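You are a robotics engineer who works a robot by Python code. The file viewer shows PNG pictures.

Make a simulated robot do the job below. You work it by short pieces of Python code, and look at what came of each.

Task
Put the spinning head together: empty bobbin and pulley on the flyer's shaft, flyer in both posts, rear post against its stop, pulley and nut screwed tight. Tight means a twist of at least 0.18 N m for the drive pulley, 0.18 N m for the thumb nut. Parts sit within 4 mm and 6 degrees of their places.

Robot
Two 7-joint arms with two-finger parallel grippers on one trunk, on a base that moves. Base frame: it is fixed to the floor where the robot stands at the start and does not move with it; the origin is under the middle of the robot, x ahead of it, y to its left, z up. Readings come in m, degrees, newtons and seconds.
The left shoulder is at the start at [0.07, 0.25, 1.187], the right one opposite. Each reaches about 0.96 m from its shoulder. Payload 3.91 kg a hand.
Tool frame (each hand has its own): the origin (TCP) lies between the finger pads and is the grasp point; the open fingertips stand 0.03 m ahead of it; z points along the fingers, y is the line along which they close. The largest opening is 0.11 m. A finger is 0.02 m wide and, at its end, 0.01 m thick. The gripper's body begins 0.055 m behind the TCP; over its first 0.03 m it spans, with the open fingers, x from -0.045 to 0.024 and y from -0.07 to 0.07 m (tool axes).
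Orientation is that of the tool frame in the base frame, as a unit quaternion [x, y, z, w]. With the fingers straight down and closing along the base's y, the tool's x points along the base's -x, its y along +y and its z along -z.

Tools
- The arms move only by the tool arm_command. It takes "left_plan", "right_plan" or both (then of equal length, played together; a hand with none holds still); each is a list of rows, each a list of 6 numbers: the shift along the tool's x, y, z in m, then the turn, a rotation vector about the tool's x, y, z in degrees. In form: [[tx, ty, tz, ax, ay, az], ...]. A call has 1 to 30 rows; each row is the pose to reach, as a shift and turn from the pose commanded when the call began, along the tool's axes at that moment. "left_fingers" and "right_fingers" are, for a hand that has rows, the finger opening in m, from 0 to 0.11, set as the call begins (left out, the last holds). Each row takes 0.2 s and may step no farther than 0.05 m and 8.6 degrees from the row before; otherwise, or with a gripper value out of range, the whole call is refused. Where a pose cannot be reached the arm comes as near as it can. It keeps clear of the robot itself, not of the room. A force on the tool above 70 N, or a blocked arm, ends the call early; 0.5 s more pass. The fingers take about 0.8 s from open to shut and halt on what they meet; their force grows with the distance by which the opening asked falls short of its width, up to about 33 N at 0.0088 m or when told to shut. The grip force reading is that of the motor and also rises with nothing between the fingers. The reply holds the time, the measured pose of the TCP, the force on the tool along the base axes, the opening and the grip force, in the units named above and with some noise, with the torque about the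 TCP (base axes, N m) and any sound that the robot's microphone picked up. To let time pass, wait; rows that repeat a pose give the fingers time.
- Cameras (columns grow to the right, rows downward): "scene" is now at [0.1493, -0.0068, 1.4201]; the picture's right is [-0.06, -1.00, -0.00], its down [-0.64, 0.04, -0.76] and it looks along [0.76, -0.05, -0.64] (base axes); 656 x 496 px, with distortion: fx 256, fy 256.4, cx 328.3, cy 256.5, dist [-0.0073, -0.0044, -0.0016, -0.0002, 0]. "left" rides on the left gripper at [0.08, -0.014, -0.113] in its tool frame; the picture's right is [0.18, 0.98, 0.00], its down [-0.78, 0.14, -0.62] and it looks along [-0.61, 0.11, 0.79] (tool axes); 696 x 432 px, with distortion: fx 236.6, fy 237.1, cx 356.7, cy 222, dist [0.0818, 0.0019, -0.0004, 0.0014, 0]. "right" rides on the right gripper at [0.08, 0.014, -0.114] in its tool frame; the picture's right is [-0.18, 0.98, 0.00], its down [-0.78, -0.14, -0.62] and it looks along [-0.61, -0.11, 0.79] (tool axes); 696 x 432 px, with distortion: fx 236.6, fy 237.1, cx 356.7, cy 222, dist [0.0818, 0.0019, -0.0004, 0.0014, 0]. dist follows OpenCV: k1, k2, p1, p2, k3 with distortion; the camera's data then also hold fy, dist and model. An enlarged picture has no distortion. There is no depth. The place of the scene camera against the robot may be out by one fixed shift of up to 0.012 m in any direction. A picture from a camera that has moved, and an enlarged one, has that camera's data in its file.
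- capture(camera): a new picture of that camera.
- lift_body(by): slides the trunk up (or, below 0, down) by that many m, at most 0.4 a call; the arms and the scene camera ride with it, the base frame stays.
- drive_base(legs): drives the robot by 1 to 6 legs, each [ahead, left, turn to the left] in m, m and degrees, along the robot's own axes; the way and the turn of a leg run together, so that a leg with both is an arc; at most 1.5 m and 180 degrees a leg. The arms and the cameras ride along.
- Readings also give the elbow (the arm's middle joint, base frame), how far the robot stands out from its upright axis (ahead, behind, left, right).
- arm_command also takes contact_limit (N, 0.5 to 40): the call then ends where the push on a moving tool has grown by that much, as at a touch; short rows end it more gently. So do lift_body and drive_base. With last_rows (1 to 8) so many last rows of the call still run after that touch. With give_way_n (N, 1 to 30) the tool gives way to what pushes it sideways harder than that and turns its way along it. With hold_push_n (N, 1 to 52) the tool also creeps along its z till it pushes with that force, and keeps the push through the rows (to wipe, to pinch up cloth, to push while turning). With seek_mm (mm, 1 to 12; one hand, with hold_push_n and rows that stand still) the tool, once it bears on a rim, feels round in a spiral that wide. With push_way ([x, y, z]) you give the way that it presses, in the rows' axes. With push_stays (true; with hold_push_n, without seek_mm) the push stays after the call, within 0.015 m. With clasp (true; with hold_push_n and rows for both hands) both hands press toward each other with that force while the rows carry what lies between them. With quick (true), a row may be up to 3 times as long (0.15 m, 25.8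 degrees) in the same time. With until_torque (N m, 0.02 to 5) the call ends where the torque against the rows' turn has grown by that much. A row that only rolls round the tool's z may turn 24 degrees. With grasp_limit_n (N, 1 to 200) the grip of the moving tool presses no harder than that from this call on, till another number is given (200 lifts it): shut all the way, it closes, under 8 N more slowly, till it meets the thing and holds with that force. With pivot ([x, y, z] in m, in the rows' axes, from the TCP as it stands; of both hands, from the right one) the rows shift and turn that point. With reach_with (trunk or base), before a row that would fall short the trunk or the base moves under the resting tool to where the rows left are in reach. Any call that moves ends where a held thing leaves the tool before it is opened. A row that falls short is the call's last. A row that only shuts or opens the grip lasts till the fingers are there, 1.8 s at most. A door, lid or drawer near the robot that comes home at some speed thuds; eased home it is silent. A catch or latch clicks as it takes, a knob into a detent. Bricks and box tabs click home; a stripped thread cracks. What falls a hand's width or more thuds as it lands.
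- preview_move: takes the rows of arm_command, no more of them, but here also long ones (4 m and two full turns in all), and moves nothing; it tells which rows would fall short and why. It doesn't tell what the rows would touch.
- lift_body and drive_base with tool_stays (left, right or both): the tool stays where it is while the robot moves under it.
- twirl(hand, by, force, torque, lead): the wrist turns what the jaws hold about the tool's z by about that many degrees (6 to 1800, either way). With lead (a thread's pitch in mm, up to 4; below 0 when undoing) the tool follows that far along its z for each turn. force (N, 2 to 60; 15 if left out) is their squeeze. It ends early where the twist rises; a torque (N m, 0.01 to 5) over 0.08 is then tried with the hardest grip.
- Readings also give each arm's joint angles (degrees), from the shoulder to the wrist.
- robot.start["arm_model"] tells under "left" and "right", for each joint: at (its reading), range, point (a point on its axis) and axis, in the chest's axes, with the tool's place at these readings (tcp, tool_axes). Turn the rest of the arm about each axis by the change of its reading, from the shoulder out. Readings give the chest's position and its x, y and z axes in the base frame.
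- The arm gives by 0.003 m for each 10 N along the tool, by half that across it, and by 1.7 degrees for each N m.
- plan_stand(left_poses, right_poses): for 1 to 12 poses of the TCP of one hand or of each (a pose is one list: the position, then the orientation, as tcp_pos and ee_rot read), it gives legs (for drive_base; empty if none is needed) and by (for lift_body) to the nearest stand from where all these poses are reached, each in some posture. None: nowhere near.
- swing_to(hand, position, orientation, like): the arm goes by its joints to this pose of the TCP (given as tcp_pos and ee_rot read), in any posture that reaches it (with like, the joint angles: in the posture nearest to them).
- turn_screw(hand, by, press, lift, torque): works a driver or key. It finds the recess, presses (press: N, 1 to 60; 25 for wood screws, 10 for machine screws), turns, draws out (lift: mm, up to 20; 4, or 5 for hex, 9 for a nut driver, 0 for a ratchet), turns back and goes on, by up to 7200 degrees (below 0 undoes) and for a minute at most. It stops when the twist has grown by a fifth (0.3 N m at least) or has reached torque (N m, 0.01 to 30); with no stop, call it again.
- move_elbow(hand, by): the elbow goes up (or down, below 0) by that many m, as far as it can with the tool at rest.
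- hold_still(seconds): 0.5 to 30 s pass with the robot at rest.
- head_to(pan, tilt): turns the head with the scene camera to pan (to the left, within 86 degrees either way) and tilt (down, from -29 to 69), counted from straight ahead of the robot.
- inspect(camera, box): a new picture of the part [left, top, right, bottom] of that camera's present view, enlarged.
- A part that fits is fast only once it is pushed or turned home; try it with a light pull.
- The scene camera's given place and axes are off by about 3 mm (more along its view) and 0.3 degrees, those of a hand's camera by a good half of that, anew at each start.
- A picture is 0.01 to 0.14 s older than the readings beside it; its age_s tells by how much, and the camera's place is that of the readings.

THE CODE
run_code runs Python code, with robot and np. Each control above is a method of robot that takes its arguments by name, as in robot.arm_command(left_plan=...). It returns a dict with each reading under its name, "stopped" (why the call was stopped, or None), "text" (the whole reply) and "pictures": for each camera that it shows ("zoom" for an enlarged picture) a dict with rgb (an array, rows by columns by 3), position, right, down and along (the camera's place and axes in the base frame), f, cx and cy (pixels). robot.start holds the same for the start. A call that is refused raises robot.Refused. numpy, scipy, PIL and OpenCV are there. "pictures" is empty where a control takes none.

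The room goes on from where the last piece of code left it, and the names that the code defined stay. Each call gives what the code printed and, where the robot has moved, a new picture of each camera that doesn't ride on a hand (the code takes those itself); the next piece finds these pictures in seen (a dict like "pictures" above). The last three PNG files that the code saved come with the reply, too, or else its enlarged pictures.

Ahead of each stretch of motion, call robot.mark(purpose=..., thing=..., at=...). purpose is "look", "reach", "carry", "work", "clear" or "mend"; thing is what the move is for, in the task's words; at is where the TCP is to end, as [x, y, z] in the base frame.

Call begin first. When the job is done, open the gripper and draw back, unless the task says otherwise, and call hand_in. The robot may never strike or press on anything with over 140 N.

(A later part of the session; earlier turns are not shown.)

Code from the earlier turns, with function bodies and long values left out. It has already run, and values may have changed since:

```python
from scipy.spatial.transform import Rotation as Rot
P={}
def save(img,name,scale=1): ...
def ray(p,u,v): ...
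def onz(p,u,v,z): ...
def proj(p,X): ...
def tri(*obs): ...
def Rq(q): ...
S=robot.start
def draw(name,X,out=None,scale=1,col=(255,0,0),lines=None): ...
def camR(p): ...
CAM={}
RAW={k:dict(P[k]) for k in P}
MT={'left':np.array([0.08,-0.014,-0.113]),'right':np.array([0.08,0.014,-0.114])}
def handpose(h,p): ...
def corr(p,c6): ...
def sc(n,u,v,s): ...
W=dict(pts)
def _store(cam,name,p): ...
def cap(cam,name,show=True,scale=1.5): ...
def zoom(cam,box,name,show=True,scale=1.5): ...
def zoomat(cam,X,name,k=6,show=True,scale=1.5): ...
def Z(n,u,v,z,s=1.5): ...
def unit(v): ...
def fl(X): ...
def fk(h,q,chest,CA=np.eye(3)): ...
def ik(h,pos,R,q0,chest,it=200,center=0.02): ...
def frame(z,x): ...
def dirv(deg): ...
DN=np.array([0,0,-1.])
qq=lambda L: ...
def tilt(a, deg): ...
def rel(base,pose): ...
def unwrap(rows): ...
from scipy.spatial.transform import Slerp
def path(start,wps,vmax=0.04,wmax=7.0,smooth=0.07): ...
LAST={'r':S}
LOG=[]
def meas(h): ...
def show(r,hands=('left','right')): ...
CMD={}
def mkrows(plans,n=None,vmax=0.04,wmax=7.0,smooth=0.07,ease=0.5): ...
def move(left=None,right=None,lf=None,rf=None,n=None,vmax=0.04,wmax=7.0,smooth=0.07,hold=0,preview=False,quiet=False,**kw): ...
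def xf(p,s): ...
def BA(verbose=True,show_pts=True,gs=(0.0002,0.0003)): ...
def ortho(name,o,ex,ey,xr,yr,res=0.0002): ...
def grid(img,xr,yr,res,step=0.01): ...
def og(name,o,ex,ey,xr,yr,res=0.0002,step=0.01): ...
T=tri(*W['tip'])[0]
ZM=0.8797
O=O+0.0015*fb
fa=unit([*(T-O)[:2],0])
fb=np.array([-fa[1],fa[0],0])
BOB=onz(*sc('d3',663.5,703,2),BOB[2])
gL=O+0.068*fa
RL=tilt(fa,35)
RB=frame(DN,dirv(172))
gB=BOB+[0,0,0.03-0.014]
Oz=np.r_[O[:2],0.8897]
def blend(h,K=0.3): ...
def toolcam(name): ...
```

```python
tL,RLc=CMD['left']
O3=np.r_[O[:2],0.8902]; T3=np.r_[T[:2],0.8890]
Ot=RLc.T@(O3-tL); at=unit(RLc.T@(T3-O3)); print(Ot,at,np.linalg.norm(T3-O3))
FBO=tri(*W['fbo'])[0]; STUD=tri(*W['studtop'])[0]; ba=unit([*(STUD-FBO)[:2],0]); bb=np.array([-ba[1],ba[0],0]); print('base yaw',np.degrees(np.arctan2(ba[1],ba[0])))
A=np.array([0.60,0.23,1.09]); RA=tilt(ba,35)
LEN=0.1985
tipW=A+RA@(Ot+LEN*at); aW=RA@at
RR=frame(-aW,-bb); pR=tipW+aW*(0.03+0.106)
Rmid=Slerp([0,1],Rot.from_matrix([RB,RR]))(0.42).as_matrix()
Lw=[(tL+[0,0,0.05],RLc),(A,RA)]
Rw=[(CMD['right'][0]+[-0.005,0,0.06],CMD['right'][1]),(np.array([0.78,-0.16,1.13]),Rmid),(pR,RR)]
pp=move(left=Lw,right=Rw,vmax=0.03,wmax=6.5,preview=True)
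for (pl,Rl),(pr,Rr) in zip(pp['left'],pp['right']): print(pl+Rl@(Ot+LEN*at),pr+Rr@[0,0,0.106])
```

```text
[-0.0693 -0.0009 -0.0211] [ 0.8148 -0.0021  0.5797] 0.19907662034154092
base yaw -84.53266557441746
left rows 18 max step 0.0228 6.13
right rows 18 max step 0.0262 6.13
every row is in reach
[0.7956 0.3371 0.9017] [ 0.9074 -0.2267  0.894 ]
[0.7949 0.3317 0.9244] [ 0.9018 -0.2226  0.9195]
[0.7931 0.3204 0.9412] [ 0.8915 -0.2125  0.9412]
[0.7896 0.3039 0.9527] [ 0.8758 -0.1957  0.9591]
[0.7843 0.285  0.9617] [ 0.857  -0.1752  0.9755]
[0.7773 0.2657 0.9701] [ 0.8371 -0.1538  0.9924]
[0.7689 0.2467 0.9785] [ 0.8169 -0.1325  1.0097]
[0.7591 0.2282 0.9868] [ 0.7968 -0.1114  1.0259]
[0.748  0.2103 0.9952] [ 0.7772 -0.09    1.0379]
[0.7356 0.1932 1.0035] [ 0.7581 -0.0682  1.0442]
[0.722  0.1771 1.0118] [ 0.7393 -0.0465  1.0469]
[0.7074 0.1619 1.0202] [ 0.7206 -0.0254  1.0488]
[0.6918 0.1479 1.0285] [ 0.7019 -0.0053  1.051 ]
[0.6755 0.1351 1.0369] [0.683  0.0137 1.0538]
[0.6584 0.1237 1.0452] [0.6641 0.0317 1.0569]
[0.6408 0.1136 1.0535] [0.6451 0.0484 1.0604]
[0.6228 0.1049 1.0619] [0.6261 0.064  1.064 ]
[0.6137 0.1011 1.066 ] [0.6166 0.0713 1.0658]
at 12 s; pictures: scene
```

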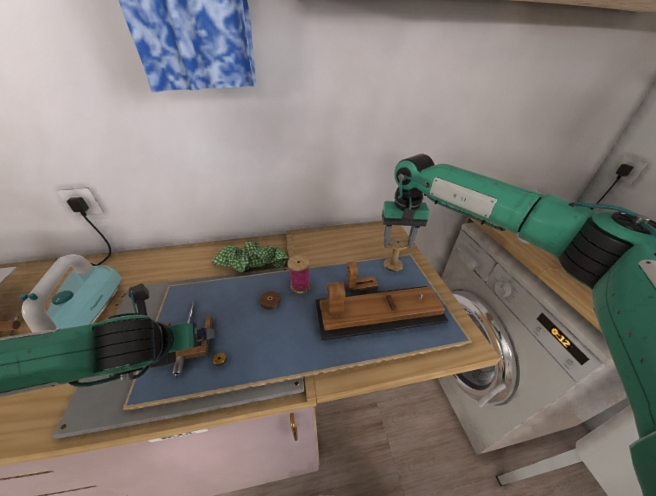

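```python
Rw=[(CMD['right'][0]+[-0.005,0,0.065],CMD['right'][1]),(np.array([0.78,-0.16,1.15]),Rmid),(pR,RR)]
robot.mark(purpose='carry',thing="empty bobbin to the flyer's shaft",at=[float(v) for v in pR])
r=move(left=Lw,right=Rw,vmax=0.03,wmax=6.5)
for h in MT: blend(h,0.35)
cap('left','g1',scale=2)
cap('right','g2',scale=2)
zoomat('scene',tipW,'g3',k=3.2,scale=2)
```

```text
t 16.1 stopped: None chest [0.1844, 0.0291, 1.1876]
  left pos [0.6031 0.2305 1.0928] rd [0.604, 0.2298, 1.0913] F [0.7, -0.2, -1.3] T [0.02, 0.0, 0.01] gap 0.1071 32.3 q [95.2, 71.8, -84.3, 132.4, -67.1, 64.4, -25.5] el [0.3958, 0.6517, 1.1991]
     err mm [3.11 0.5  2.84] deg [-0.31 -0.05  0.19]
  right pos [ 0.6276 -0.0353  1.0683] rd [0.6279, -0.036, 1.0666] F [-0.9, 0.3, -1.6] T [-0.02, -0.01, -0.01] gap 0.0563 33.2 q [40.7, 50.6, -50.7, 121.8, -40.8, 39.5, -160.8] el [0.4303, -0.5197, 0.9943]
     err mm [ 0.7  -1.07  3.29] deg [0.16 0.15 0.03]
  extra {"left joints allow a turn about the tool's z of": [150.0, -200.0], "right joints allow a turn about the tool's z of": [360.0, -30.0]}
at 16 s; pictures: scene, g1.png, g2.png, g3.png
```

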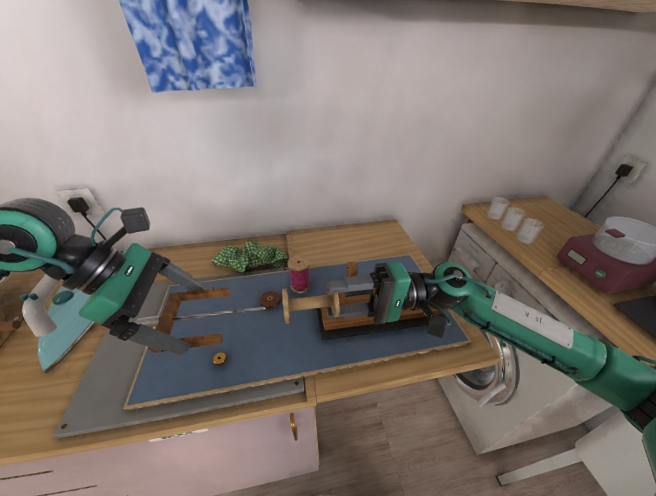

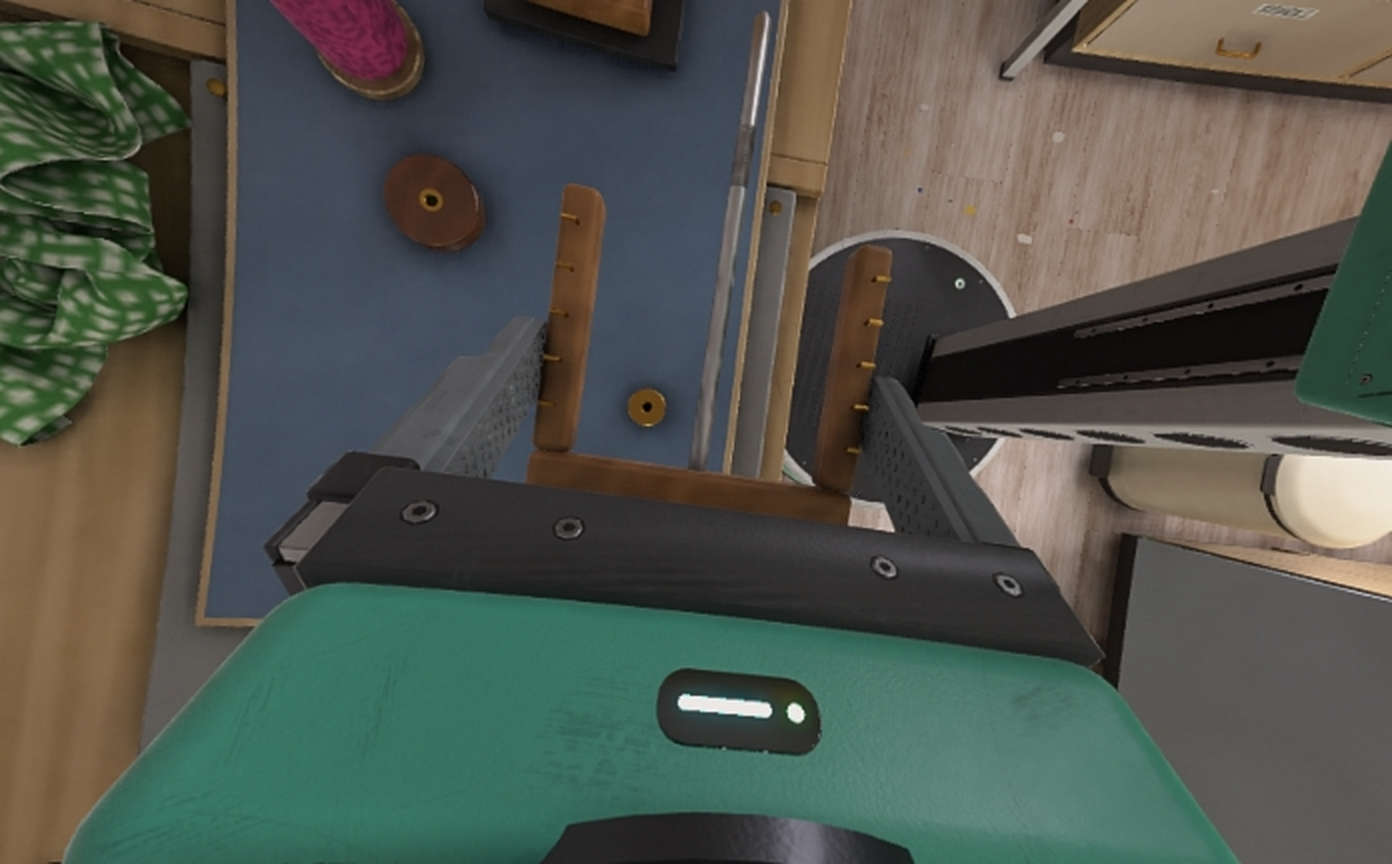

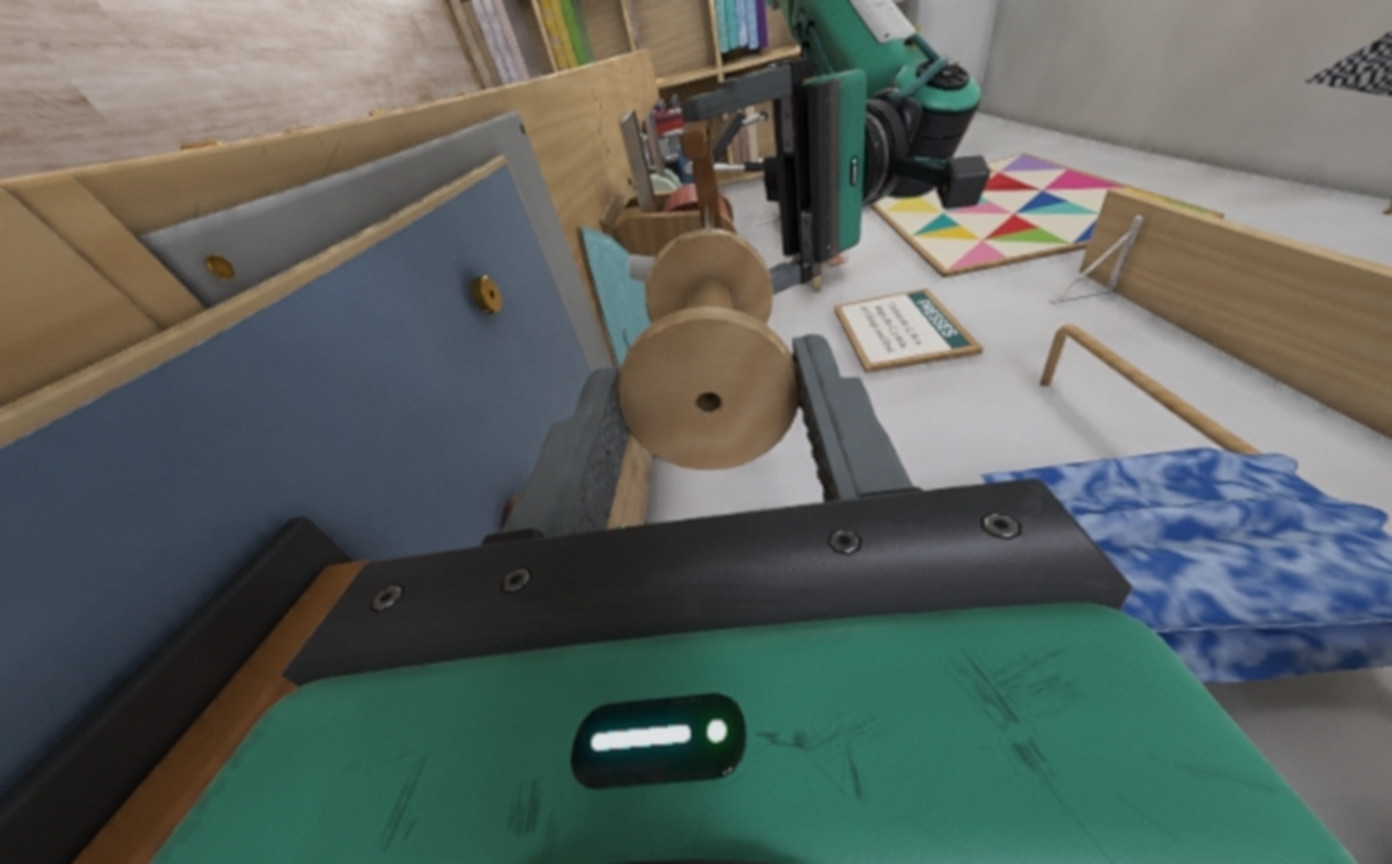

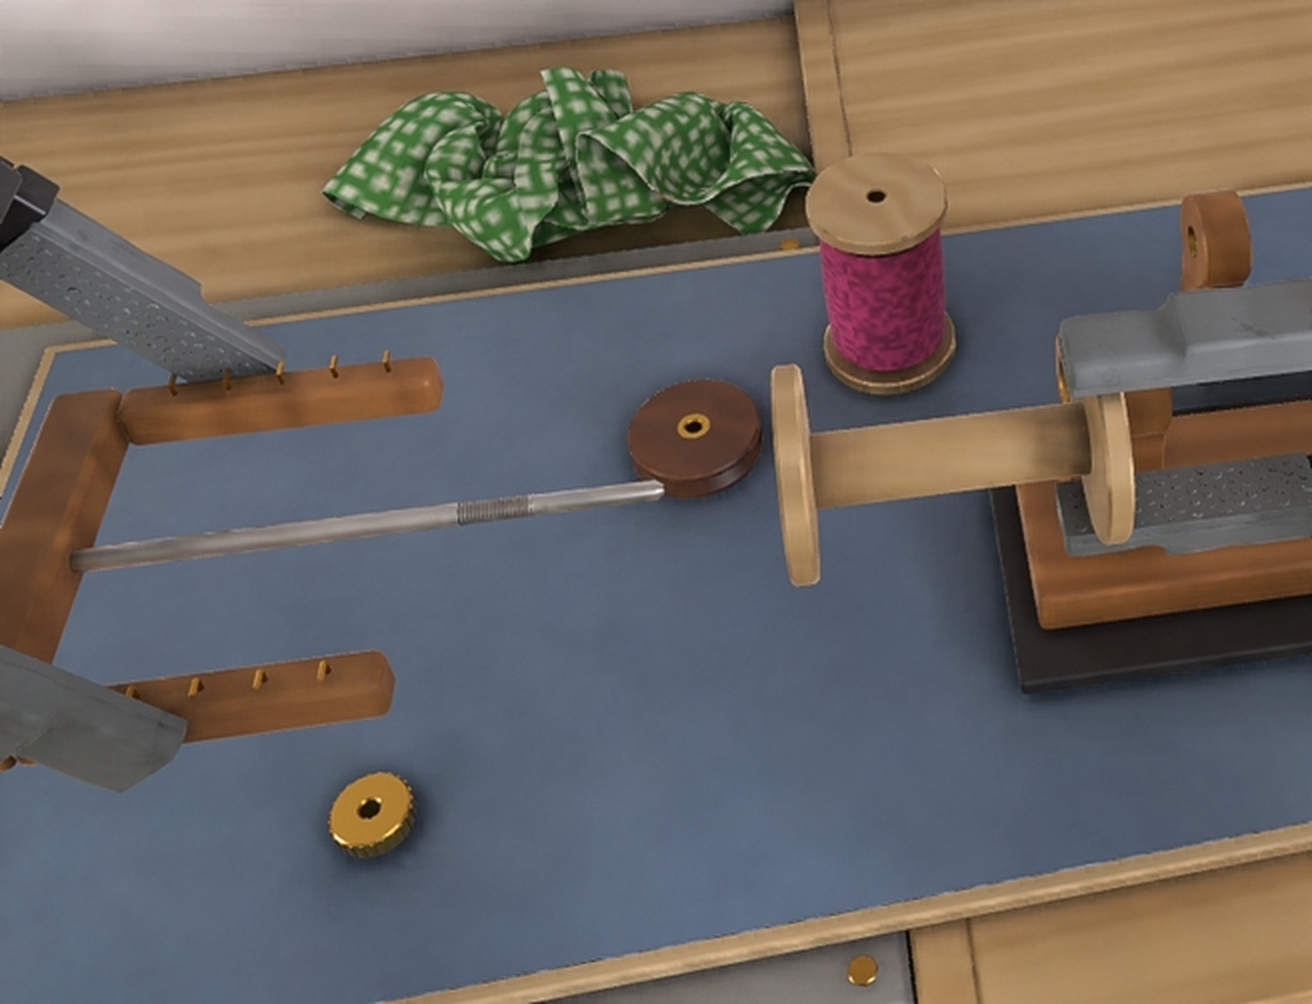

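```python
def sideview(name,o,a,xr,yr,res=0.0002,step=0.01,vs=1):
    v=o-P[name]['position']; v=unit(v-a*(v@a)); n=np.cross(a,v)
    if n@(-np.array(P[name]['down']))<0 and CAM[name]=='scene': n=-n
    if CAM[name]!='scene' and n@np.array([1,0,1.])<0: n=-n
    return og(name,o,a,n,xr,yr,res,step),n
tL,RLc=CMD['left']; tipW=tL+RLc@(Ot+LEN*at); aW=RLc@at
zoomat('scene',tipW-0.02*aW,'g3',k=3.4,show=False)
zoomat('scene',tipW+0.045*aW,'g4',k=5.5,show=False)
i1,n1=sideview('g3',tipW,aW,(-0.15,0.125),(-0.035,0.035)); i2,n2=sideview('g4',tipW,aW,(-0.025,0.1125),(-0.035,0.035),0.0001,0.005)
w=min(i1.shape[1],i2.shape[1]); save(np.vstack([i1[:,:w],i2[:,:w]]),'o1'); print(n1)
zoom('right',[295,52,411,124],'g5',show=False)
def circ(c,a,r,n=60):
    u=unit(np.cross(a,[0.3,0.1,1])); v=np.cross(a,u); th=np.linspace(0,2*np.pi,n); return c+r*(np.outer(np.cos(th),u)+np.outer(np.sin(th),v))
draw('g5',[tipW-0.146*aW],scale=2,lines=[[tipW-0.146*aW,tipW]])
zoom('right',[260,112,460,236],'g6',show=False); P['g6t']=toolcam('g6'); P['f2t']=toolcam('f2')
ez=np.array([0,0,1.])
draw('g6t',[[0,0,0.016]],scale=2,lines=[circ(np.array([0,0,z]),ez,r_) for z,r_ in [(0.017,0.0283),(0.016,0.004),(0.101,0.0283)]])
```

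```text
[0.7636 0.0718 0.6417]
at 16 s; pictures: o1.png, g5_d.png, g6t_d.png
```

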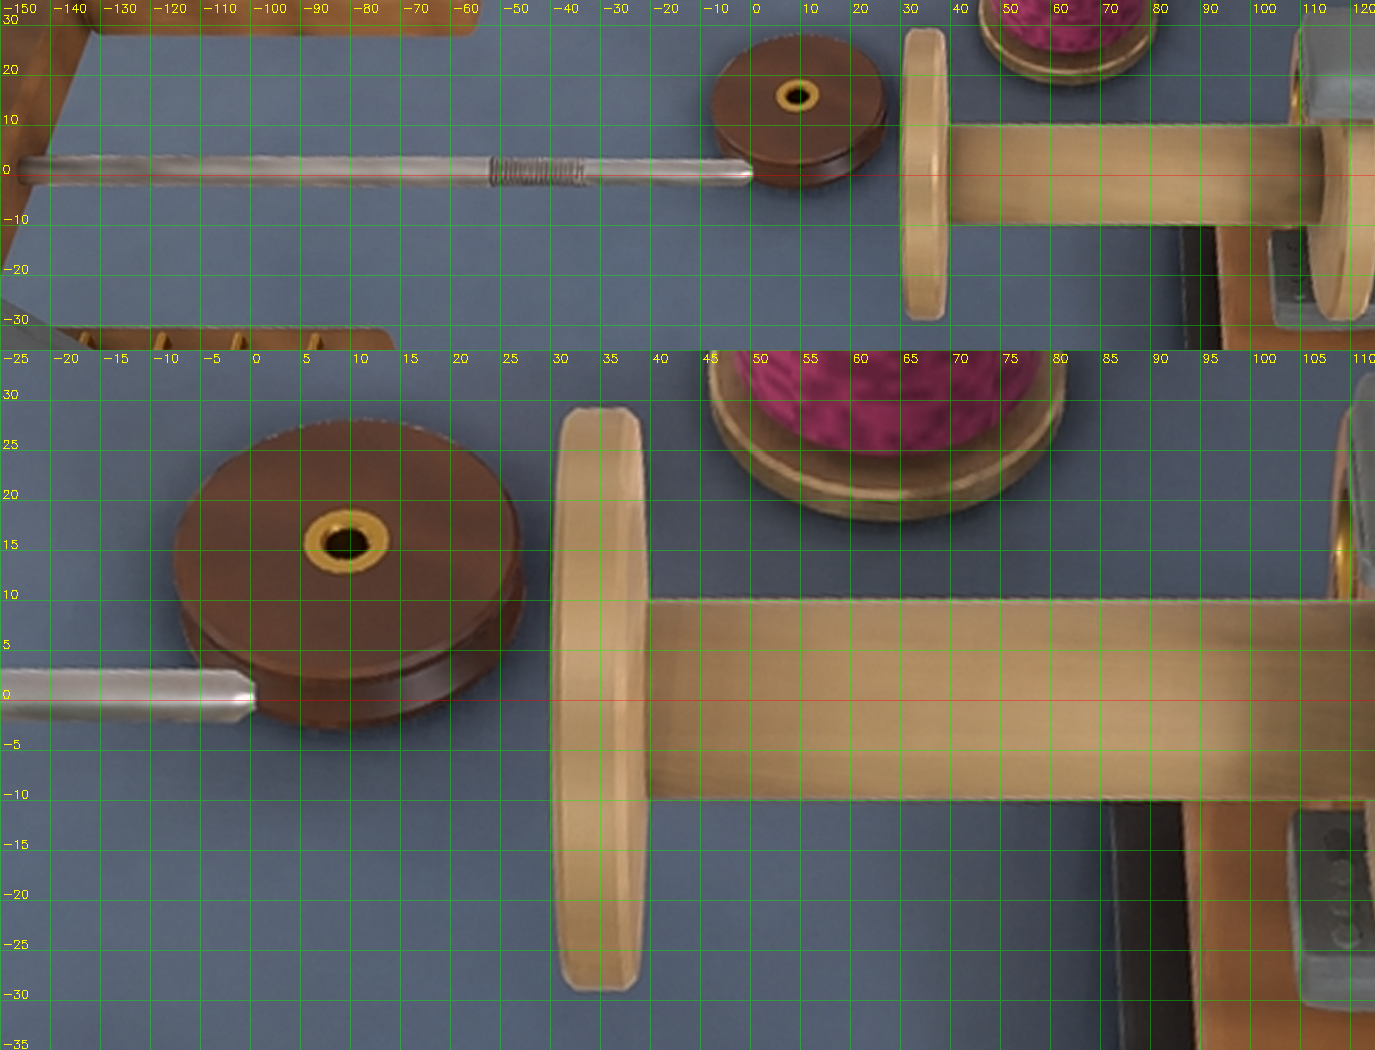

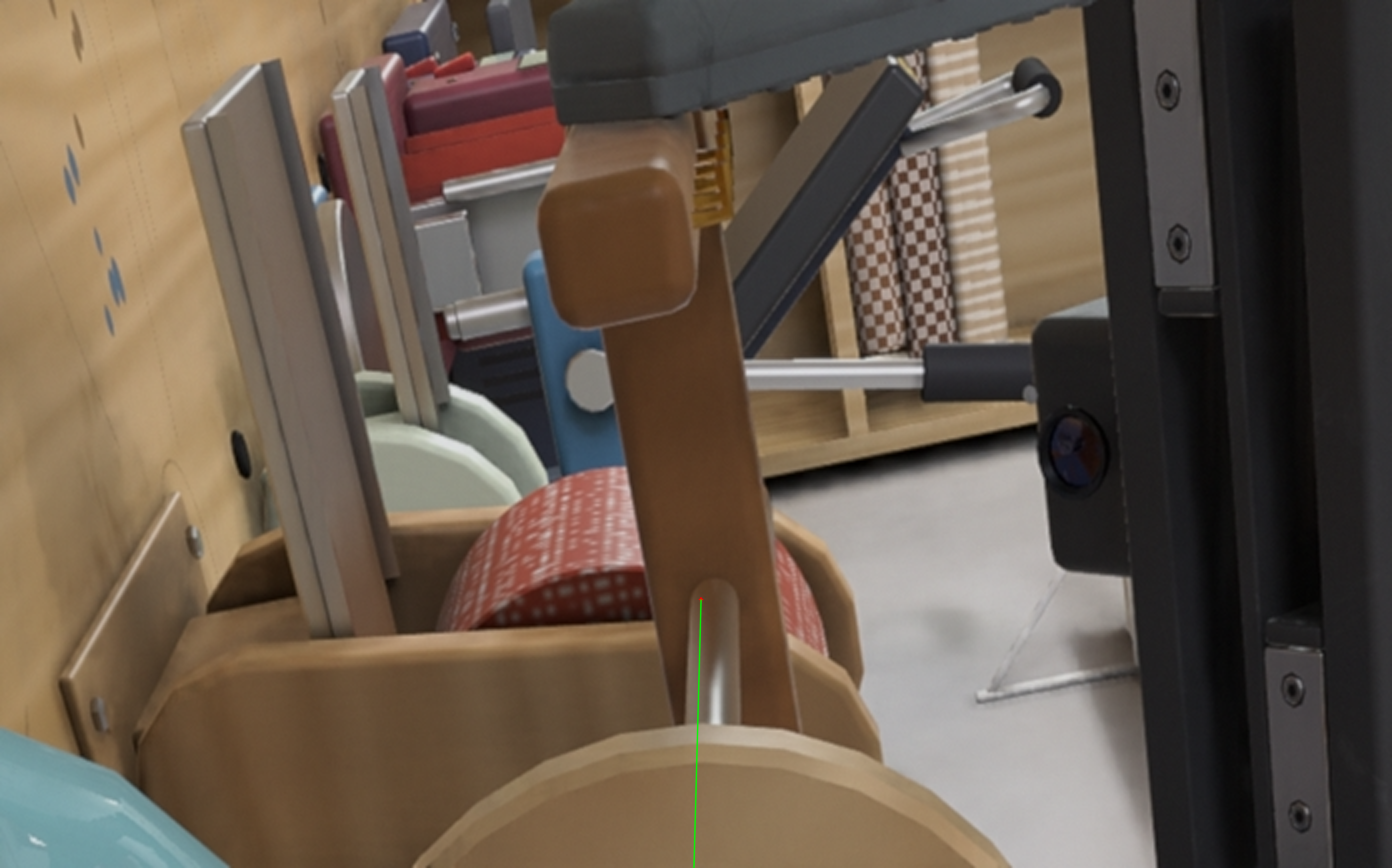

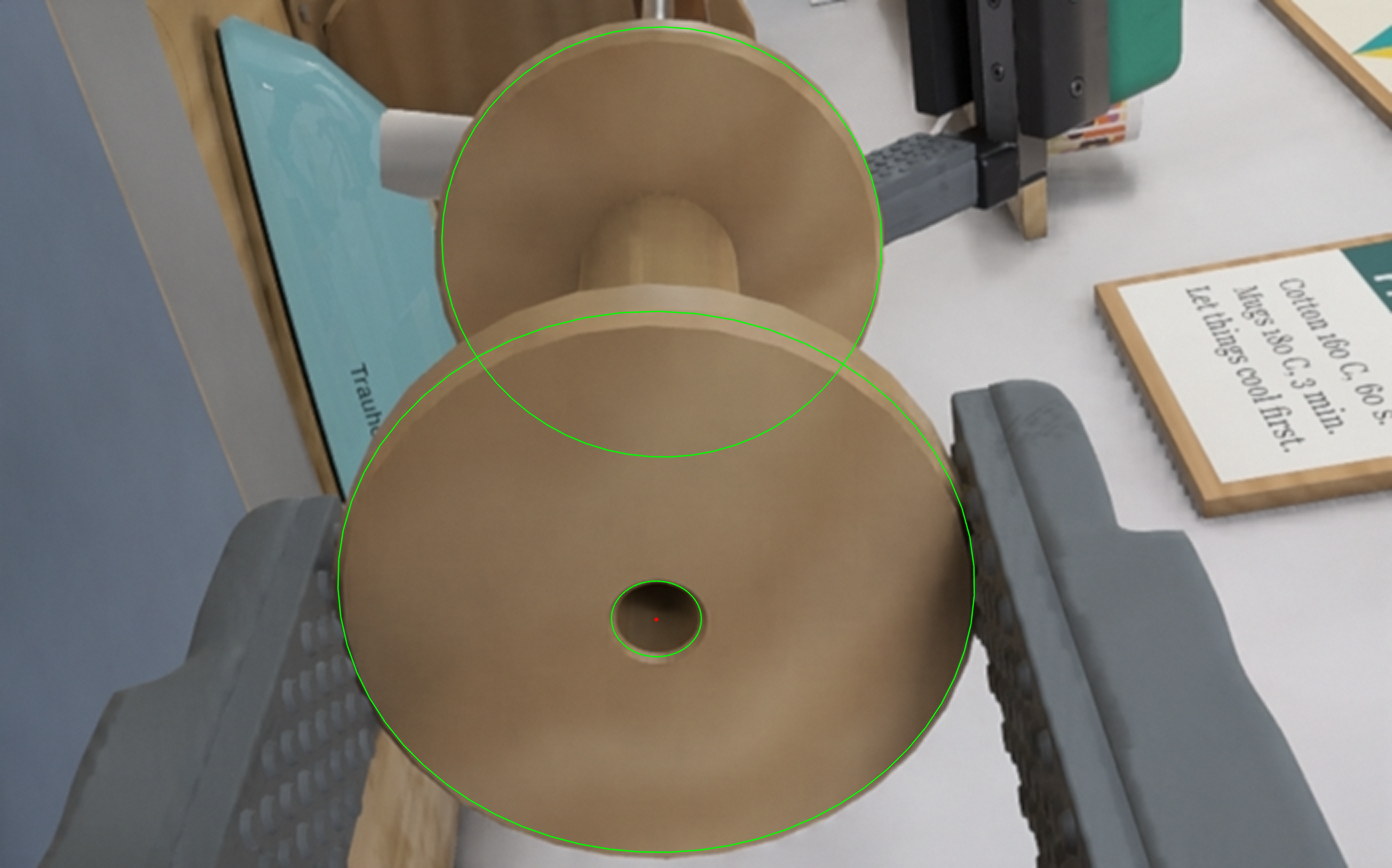

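```python
P['g5t']=toolcam('g5')
print('root',Z('g5t',714,603,0.282,2),'shaft',Z('g5t',712.5,722,0.228,2),'arm end',Z('g5t',541,250,0.202,2),Z('g5t',696,235,0.202,2),'bar',Z('g5t',606,345,0.284,2),Z('g5t',742,345,0.284,2))
print(CMD['right'][1])
```

```text
root [-0.0013 -0.0018  0.282 ] shaft [-0.0019 -0.0017  0.228 ] arm end [ 0.0476 -0.0086  0.202 ] [0.0462 0.0058 0.202 ] bar [ 0.0282 -0.0095  0.284 ] [0.0254 0.0064 0.284 ]
[[-0.9952  0.0011 -0.0978]
 [-0.0978 -0.0087  0.9952]
 [ 0.0003  1.      0.0087]]
at 16 s; pictures: none, as the robot has not moved
```

```python
p0,R0=CMD['right']; d=0.0011*bb+np.array([0,0,-0.0009])
goal=p0+d-aW*0.1752
robot.mark(purpose='carry',thing="empty bobbin onto the flyer's shaft",at=[float(v) for v in goal])
r=move(right=[(p0+d-aW*0.018,R0),(goal,R0)],n=30,smooth=0.02,contact_limit=4)
show(r,('left',))
cap('left','h1',scale=2)
zoomat('scene',tipW-0.07*aW,'h3',k=3.2,scale=2)
```

```text
t 22.8 stopped: stopped in row 26 (right hand): the force on the tool changed by as much as was asked; the commanded pose now lies on the row's line, as far along as the tool got chest [0.184, 0.0296, 1.1881]
  right pos [0.6156 0.1106 1.0665] rd [0.6148, 0.1095, 1.0647] F [0.1, -0.1, -0.1] T [-0.02, 0.01, -0.06] gap 0.0558 32.6 q [50.8, 32.9, -65.9, 119.6, -63.0, 24.4, -142.7] el [0.5263, -0.4227, 0.9751]
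     err mm [  4.57 -29.18   0.44] deg [ 0.22  0.05 -0.07]
  extra {"right joints allow a turn about the tool's z of": [360.0, -40.0], 'stopped in row 26 (right hand)': "the force on the tool changed by as much as was asked; the commanded pose now lies on the row's line, as far along as the tool got"}
t 22.8 stopped: stopped in row 26 (right hand): the force on the tool changed by as much as was asked; the commanded pose now lies on the row's line, as far along as the tool got chest [0.184, 0.0296, 1.1881]
  left pos [0.6028 0.2306 1.0908] rd [0.6034, 0.231, 1.0908] F [0.0, -0.5, -0.7] T [0.08, 0.01, -0.02] gap 0.1071 33.3 q [95.1, 71.8, -84.3, 132.5, -67.3, 64.4, -25.3] el [0.3958, 0.6517, 1.1991]
     err mm [1.54 0.54 0.03] deg [-0.18  0.01  0.15]
  extra {"right joints allow a turn about the tool's z of": [360.0, -40.0], 'stopped in row 26 (right hand)': "the force on the tool changed by as much as was asked; the commanded pose now lies on the row's line, as far along as the tool got"}
at 23 s; pictures: scene, h1.png, h3.png
```

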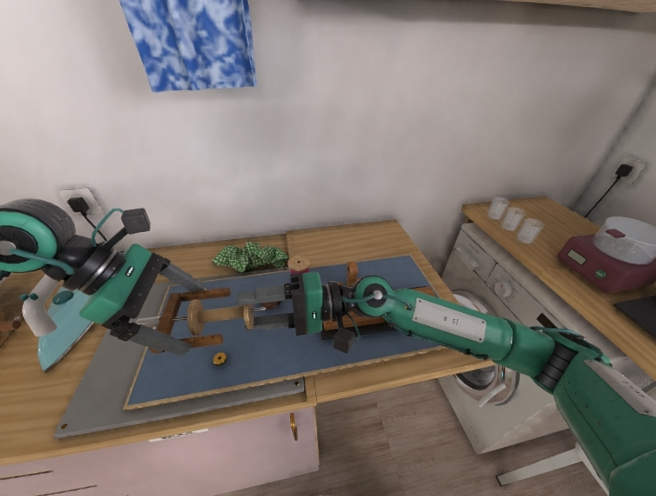

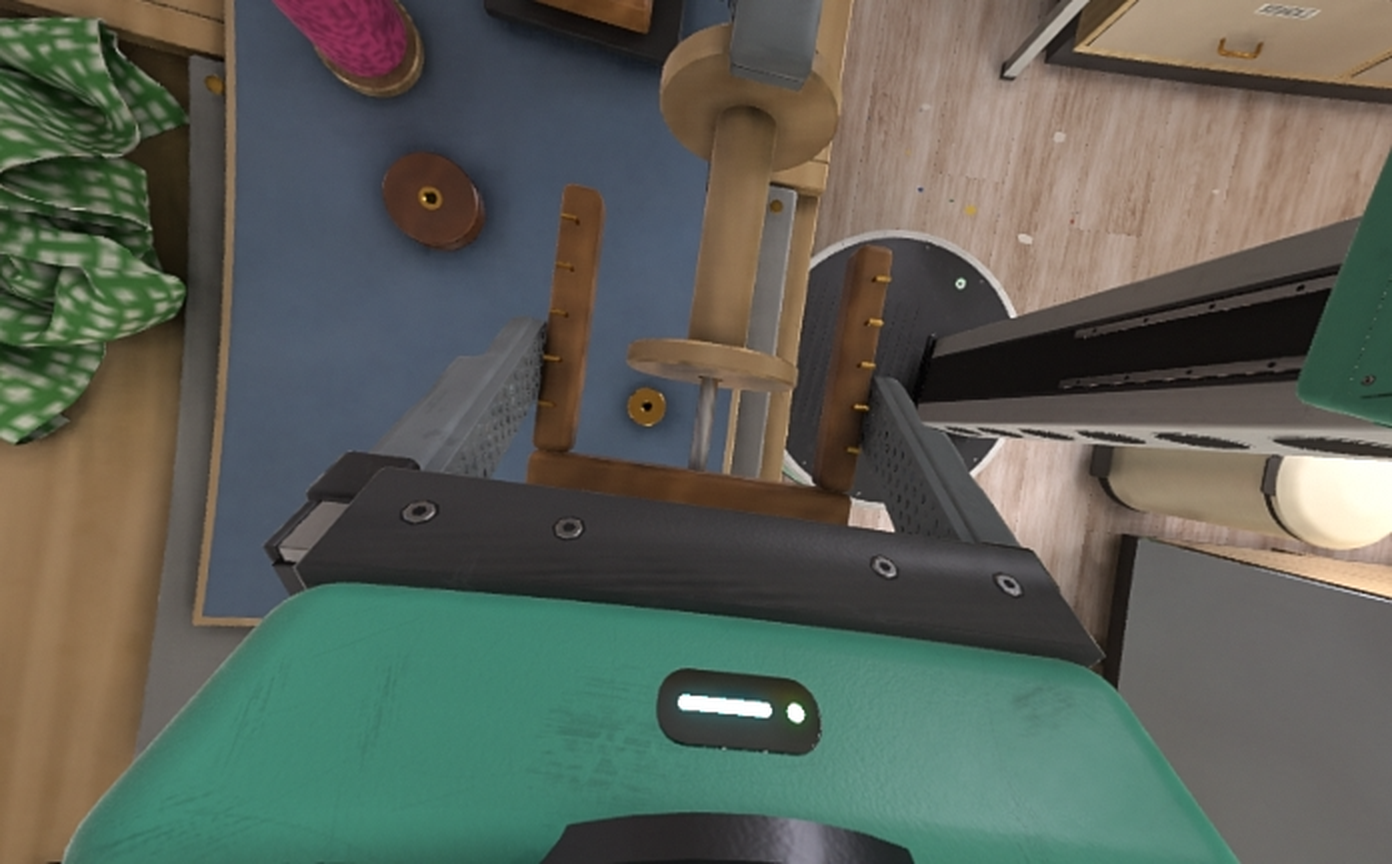

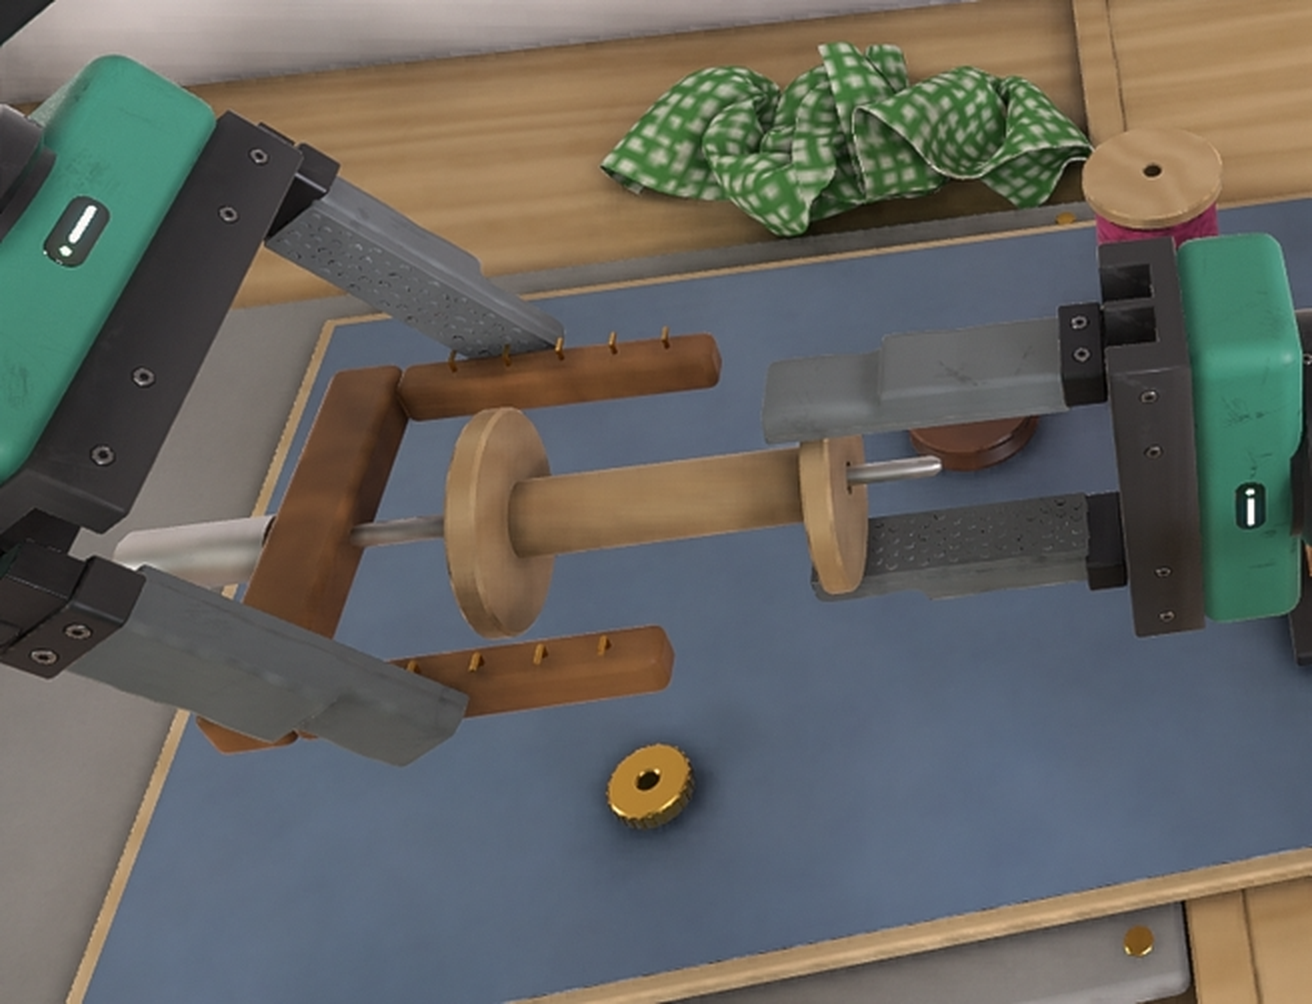

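```python
i1,n1=sideview('h3',tipW,aW,(-0.21,0.02),(-0.035,0.035),0.00017)
zoom('left',[230,40,520,250],'h4',show=False); P['h4t']=toolcam('h4')
i2=og('h4t',Ot+LEN*at,at,np.array([0,-1.,0]),(-0.21,0.02),(-0.035,0.035),0.00017)
save(np.vstack([i1,i2]),'o1')
zoom('right',[260,112,460,236],'h6',show=False); P['h6t']=toolcam('h6')
draw('h6t',[[0,0,0.016]],scale=2,lines=[circ(np.array([0,0,z]),ez,r_) for z,r_ in [(0.017,0.0283),(0.016,0.004),(0.101,0.0283)]])
```

```text
at 23 s; pictures: o1.png, h6t_d.png
```

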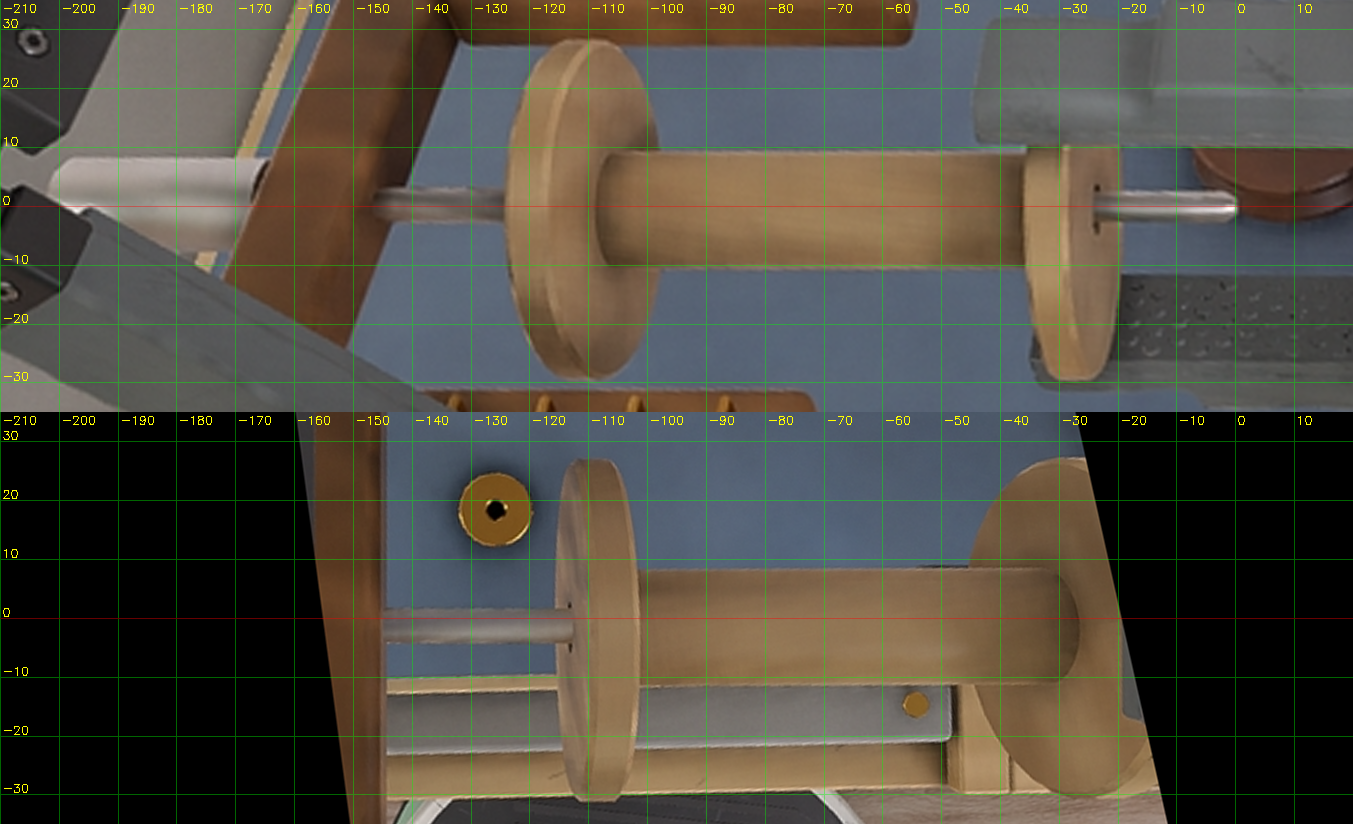

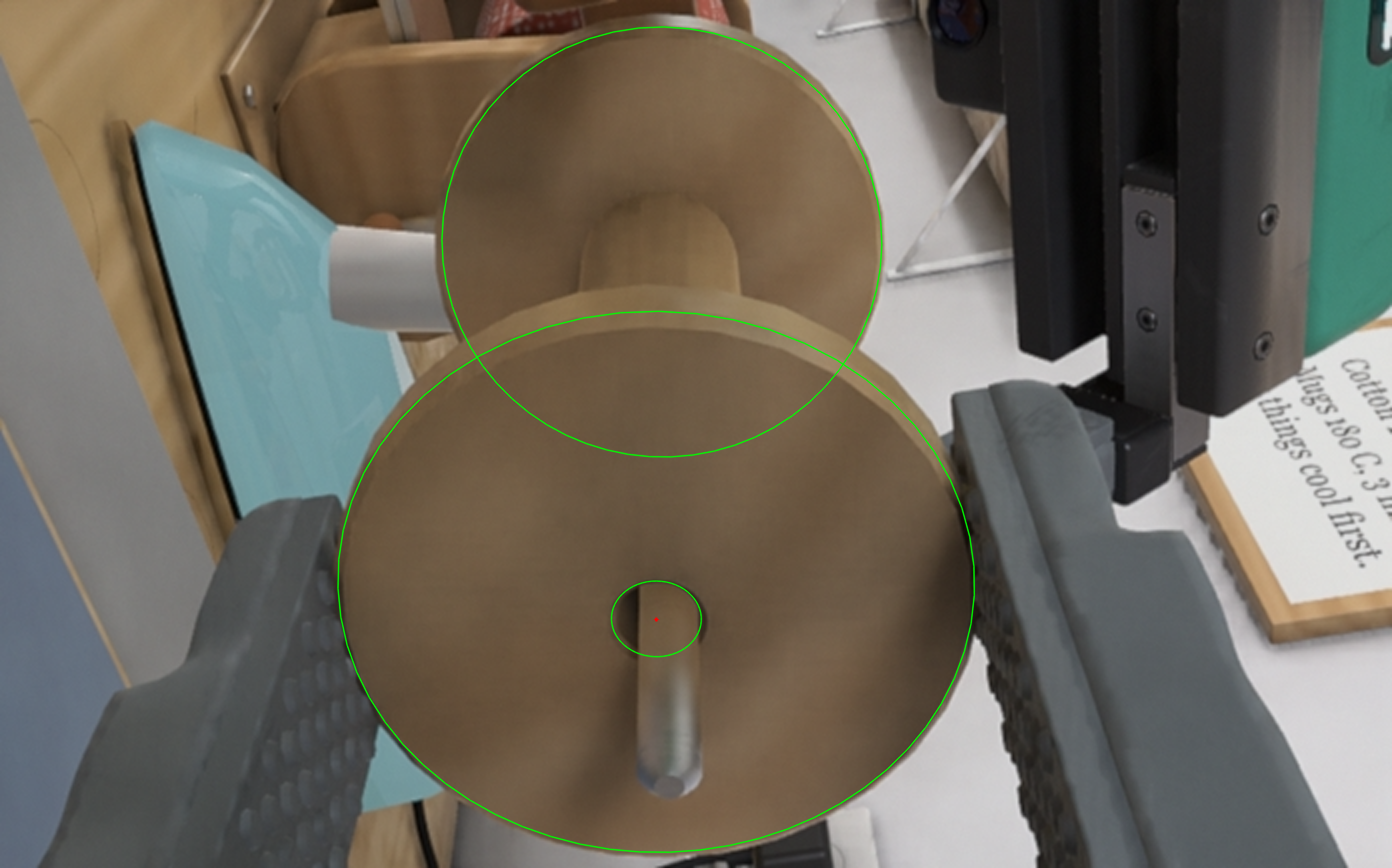

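```python
def move(left=None,right=None,lf=None,rf=None,n=None,vmax=0.04,wmax=7.0,smooth=0.07,hold=0,preview=False,both=False,K=0.25,**kw):
    plans={h:w for h,w in (('left',left),('right',right)) if w is not None}
    poses=mkrows(plans,n,vmax,wmax,smooth)
    for h in poses: poses[h]+= [poses[h][-1]]*hold
    N=len(next(iter(poses.values())))
    args={h+'_plan':unwrap([rel(CMD[h],p) for p in poses[h]]) for h in poses}
    if preview:
        for h in poses:
            a=np.diff(np.vstack([np.zeros(6),args[h+'_plan']]),axis=0); print(h,'rows',N,'max step',np.linalg.norm(a[:,:3],axis=1).max().round(4),np.linalg.norm(a[:,3:],axis=1).max().round(2))
        print(robot.preview_move(**args)['text']); return poses
    if lf is not None: args['left_fingers']=lf
    if rf is not None: args['right_fingers']=rf
    old=dict(CMD)
    r=robot.arm_command(**args,**kw)
    for h in poses:
        CMD[h]=poses[h][-1]
        if r['stopped']:
            pm=(meas(h)[0]+np.array(r[h+'_tcp_pos']))/2; L=[old[h]]+poses[h]; best=None
            for a,b in zip(L[:-1],L[1:]):
                d=b[0]-a[0]; s=np.clip((pm-a[0])@d/max(d@d,1e-12),0,1); q=a[0]+s*d; e=np.linalg.norm(q-pm)
                if best is None or e<best[0]: best=(e,q,Slerp([0,1],Rot.from_matrix([a[1],b[1]]))(s).as_matrix())
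            CMD[h]=best[1:]
    show(r,('left','right') if both else tuple(poses))
    for h in poses: blend(h,K)
    return r
def show(r,hands=('left','right')):
    LAST['r']=r
    print('t',r.get('time'),'stopped:',r['stopped'])
    for h in hands:
        m=meas(h); LOG.append((h,m,np.array(r[h+'_tcp_pos']),Rq(r[h+'_ee_rot'])))
        print(' ',h,'pos',m[0],'rd',r[h+'_tcp_pos'],'F',r[h+'_wrist_force'],'T',r[h+'_torque'],'gap',r[h+'_finger_gap'],r[h+'_gripper_force'],'q',np.round(r[h+'_joint angles']),'el',r[h+'_elbow'])
        if h in CMD: print('     err mm',np.round((m[0]-CMD[h][0])*1000,2),'deg',np.round(np.degrees(Rot.from_matrix(m[1]@CMD[h][1].T).as_rotvec()),2))
    ex={k:v for k,v in r.items() if k not in S and not k.startswith('stopped')}
    if ex: print('  extra',ex)
CMD['right']=(goal+aW*0.030,R0)
p1=CMD['right'][0]; d=np.array([0,0,0.0009])
robot.mark(purpose='carry',thing="empty bobbin onto the flyer's shaft",at=[float(v) for v in p1+d-aW*0.0313])
r=move(right=[(p1+d-aW*0.001,R0),(p1+d-aW*0.0313,R0)],n=9,smooth=0.01,contact_limit=5,both=True)
zoom('left',[230,40,520,250],'h4',show=False); P['h4t']=toolcam('h4')
zoomat('scene',tipW-0.07*aW,'h3',k=3.2,show=False)
i1,n1=sideview('h3',tipW,aW,(-0.21,0.02),(-0.035,0.035),0.00017)
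i2=og('h4t',Ot+LEN*at,at,np.array([0,-1.,0]),(-0.21,0.02),(-0.035,0.035),0.00017)
save(np.vstack([i1,i2]),'o1')
zoom('right',[296,160,412,232],'h6',scale=1)
```

```text
t 25.1 stopped: None
  left pos [0.6045 0.2311 1.0909] rd [0.603, 0.2307, 1.0897] F [0.6, 1.7, -1.4] T [-0.01, -0.03, 0.03] gap 0.1071 33.1 q [ 95.  72. -84. 132. -67.  64. -25.] el [0.3958, 0.6517, 1.1991]
     err mm [3.29 1.06 0.22] deg [-0.24 -0.05  0.29]
  right pos [0.6119 0.1419 1.0658] rd [0.6123, 0.1416, 1.0672] F [0.2, -0.7, 0.0] T [0.04, -0.02, 0.07] gap 0.0558 33.3 q [  55.   29.  -70.  118.  -68.   21. -138.] el [0.5456, -0.3998, 0.9874]
     err mm [ 0.96  0.84 -1.14] deg [-0.2   0.2   0.03]
  extra {"right joints allow a turn about the tool's z of": [360.0, -40.0]}
at 25 s; pictures: scene, o1.png, h6.png
```

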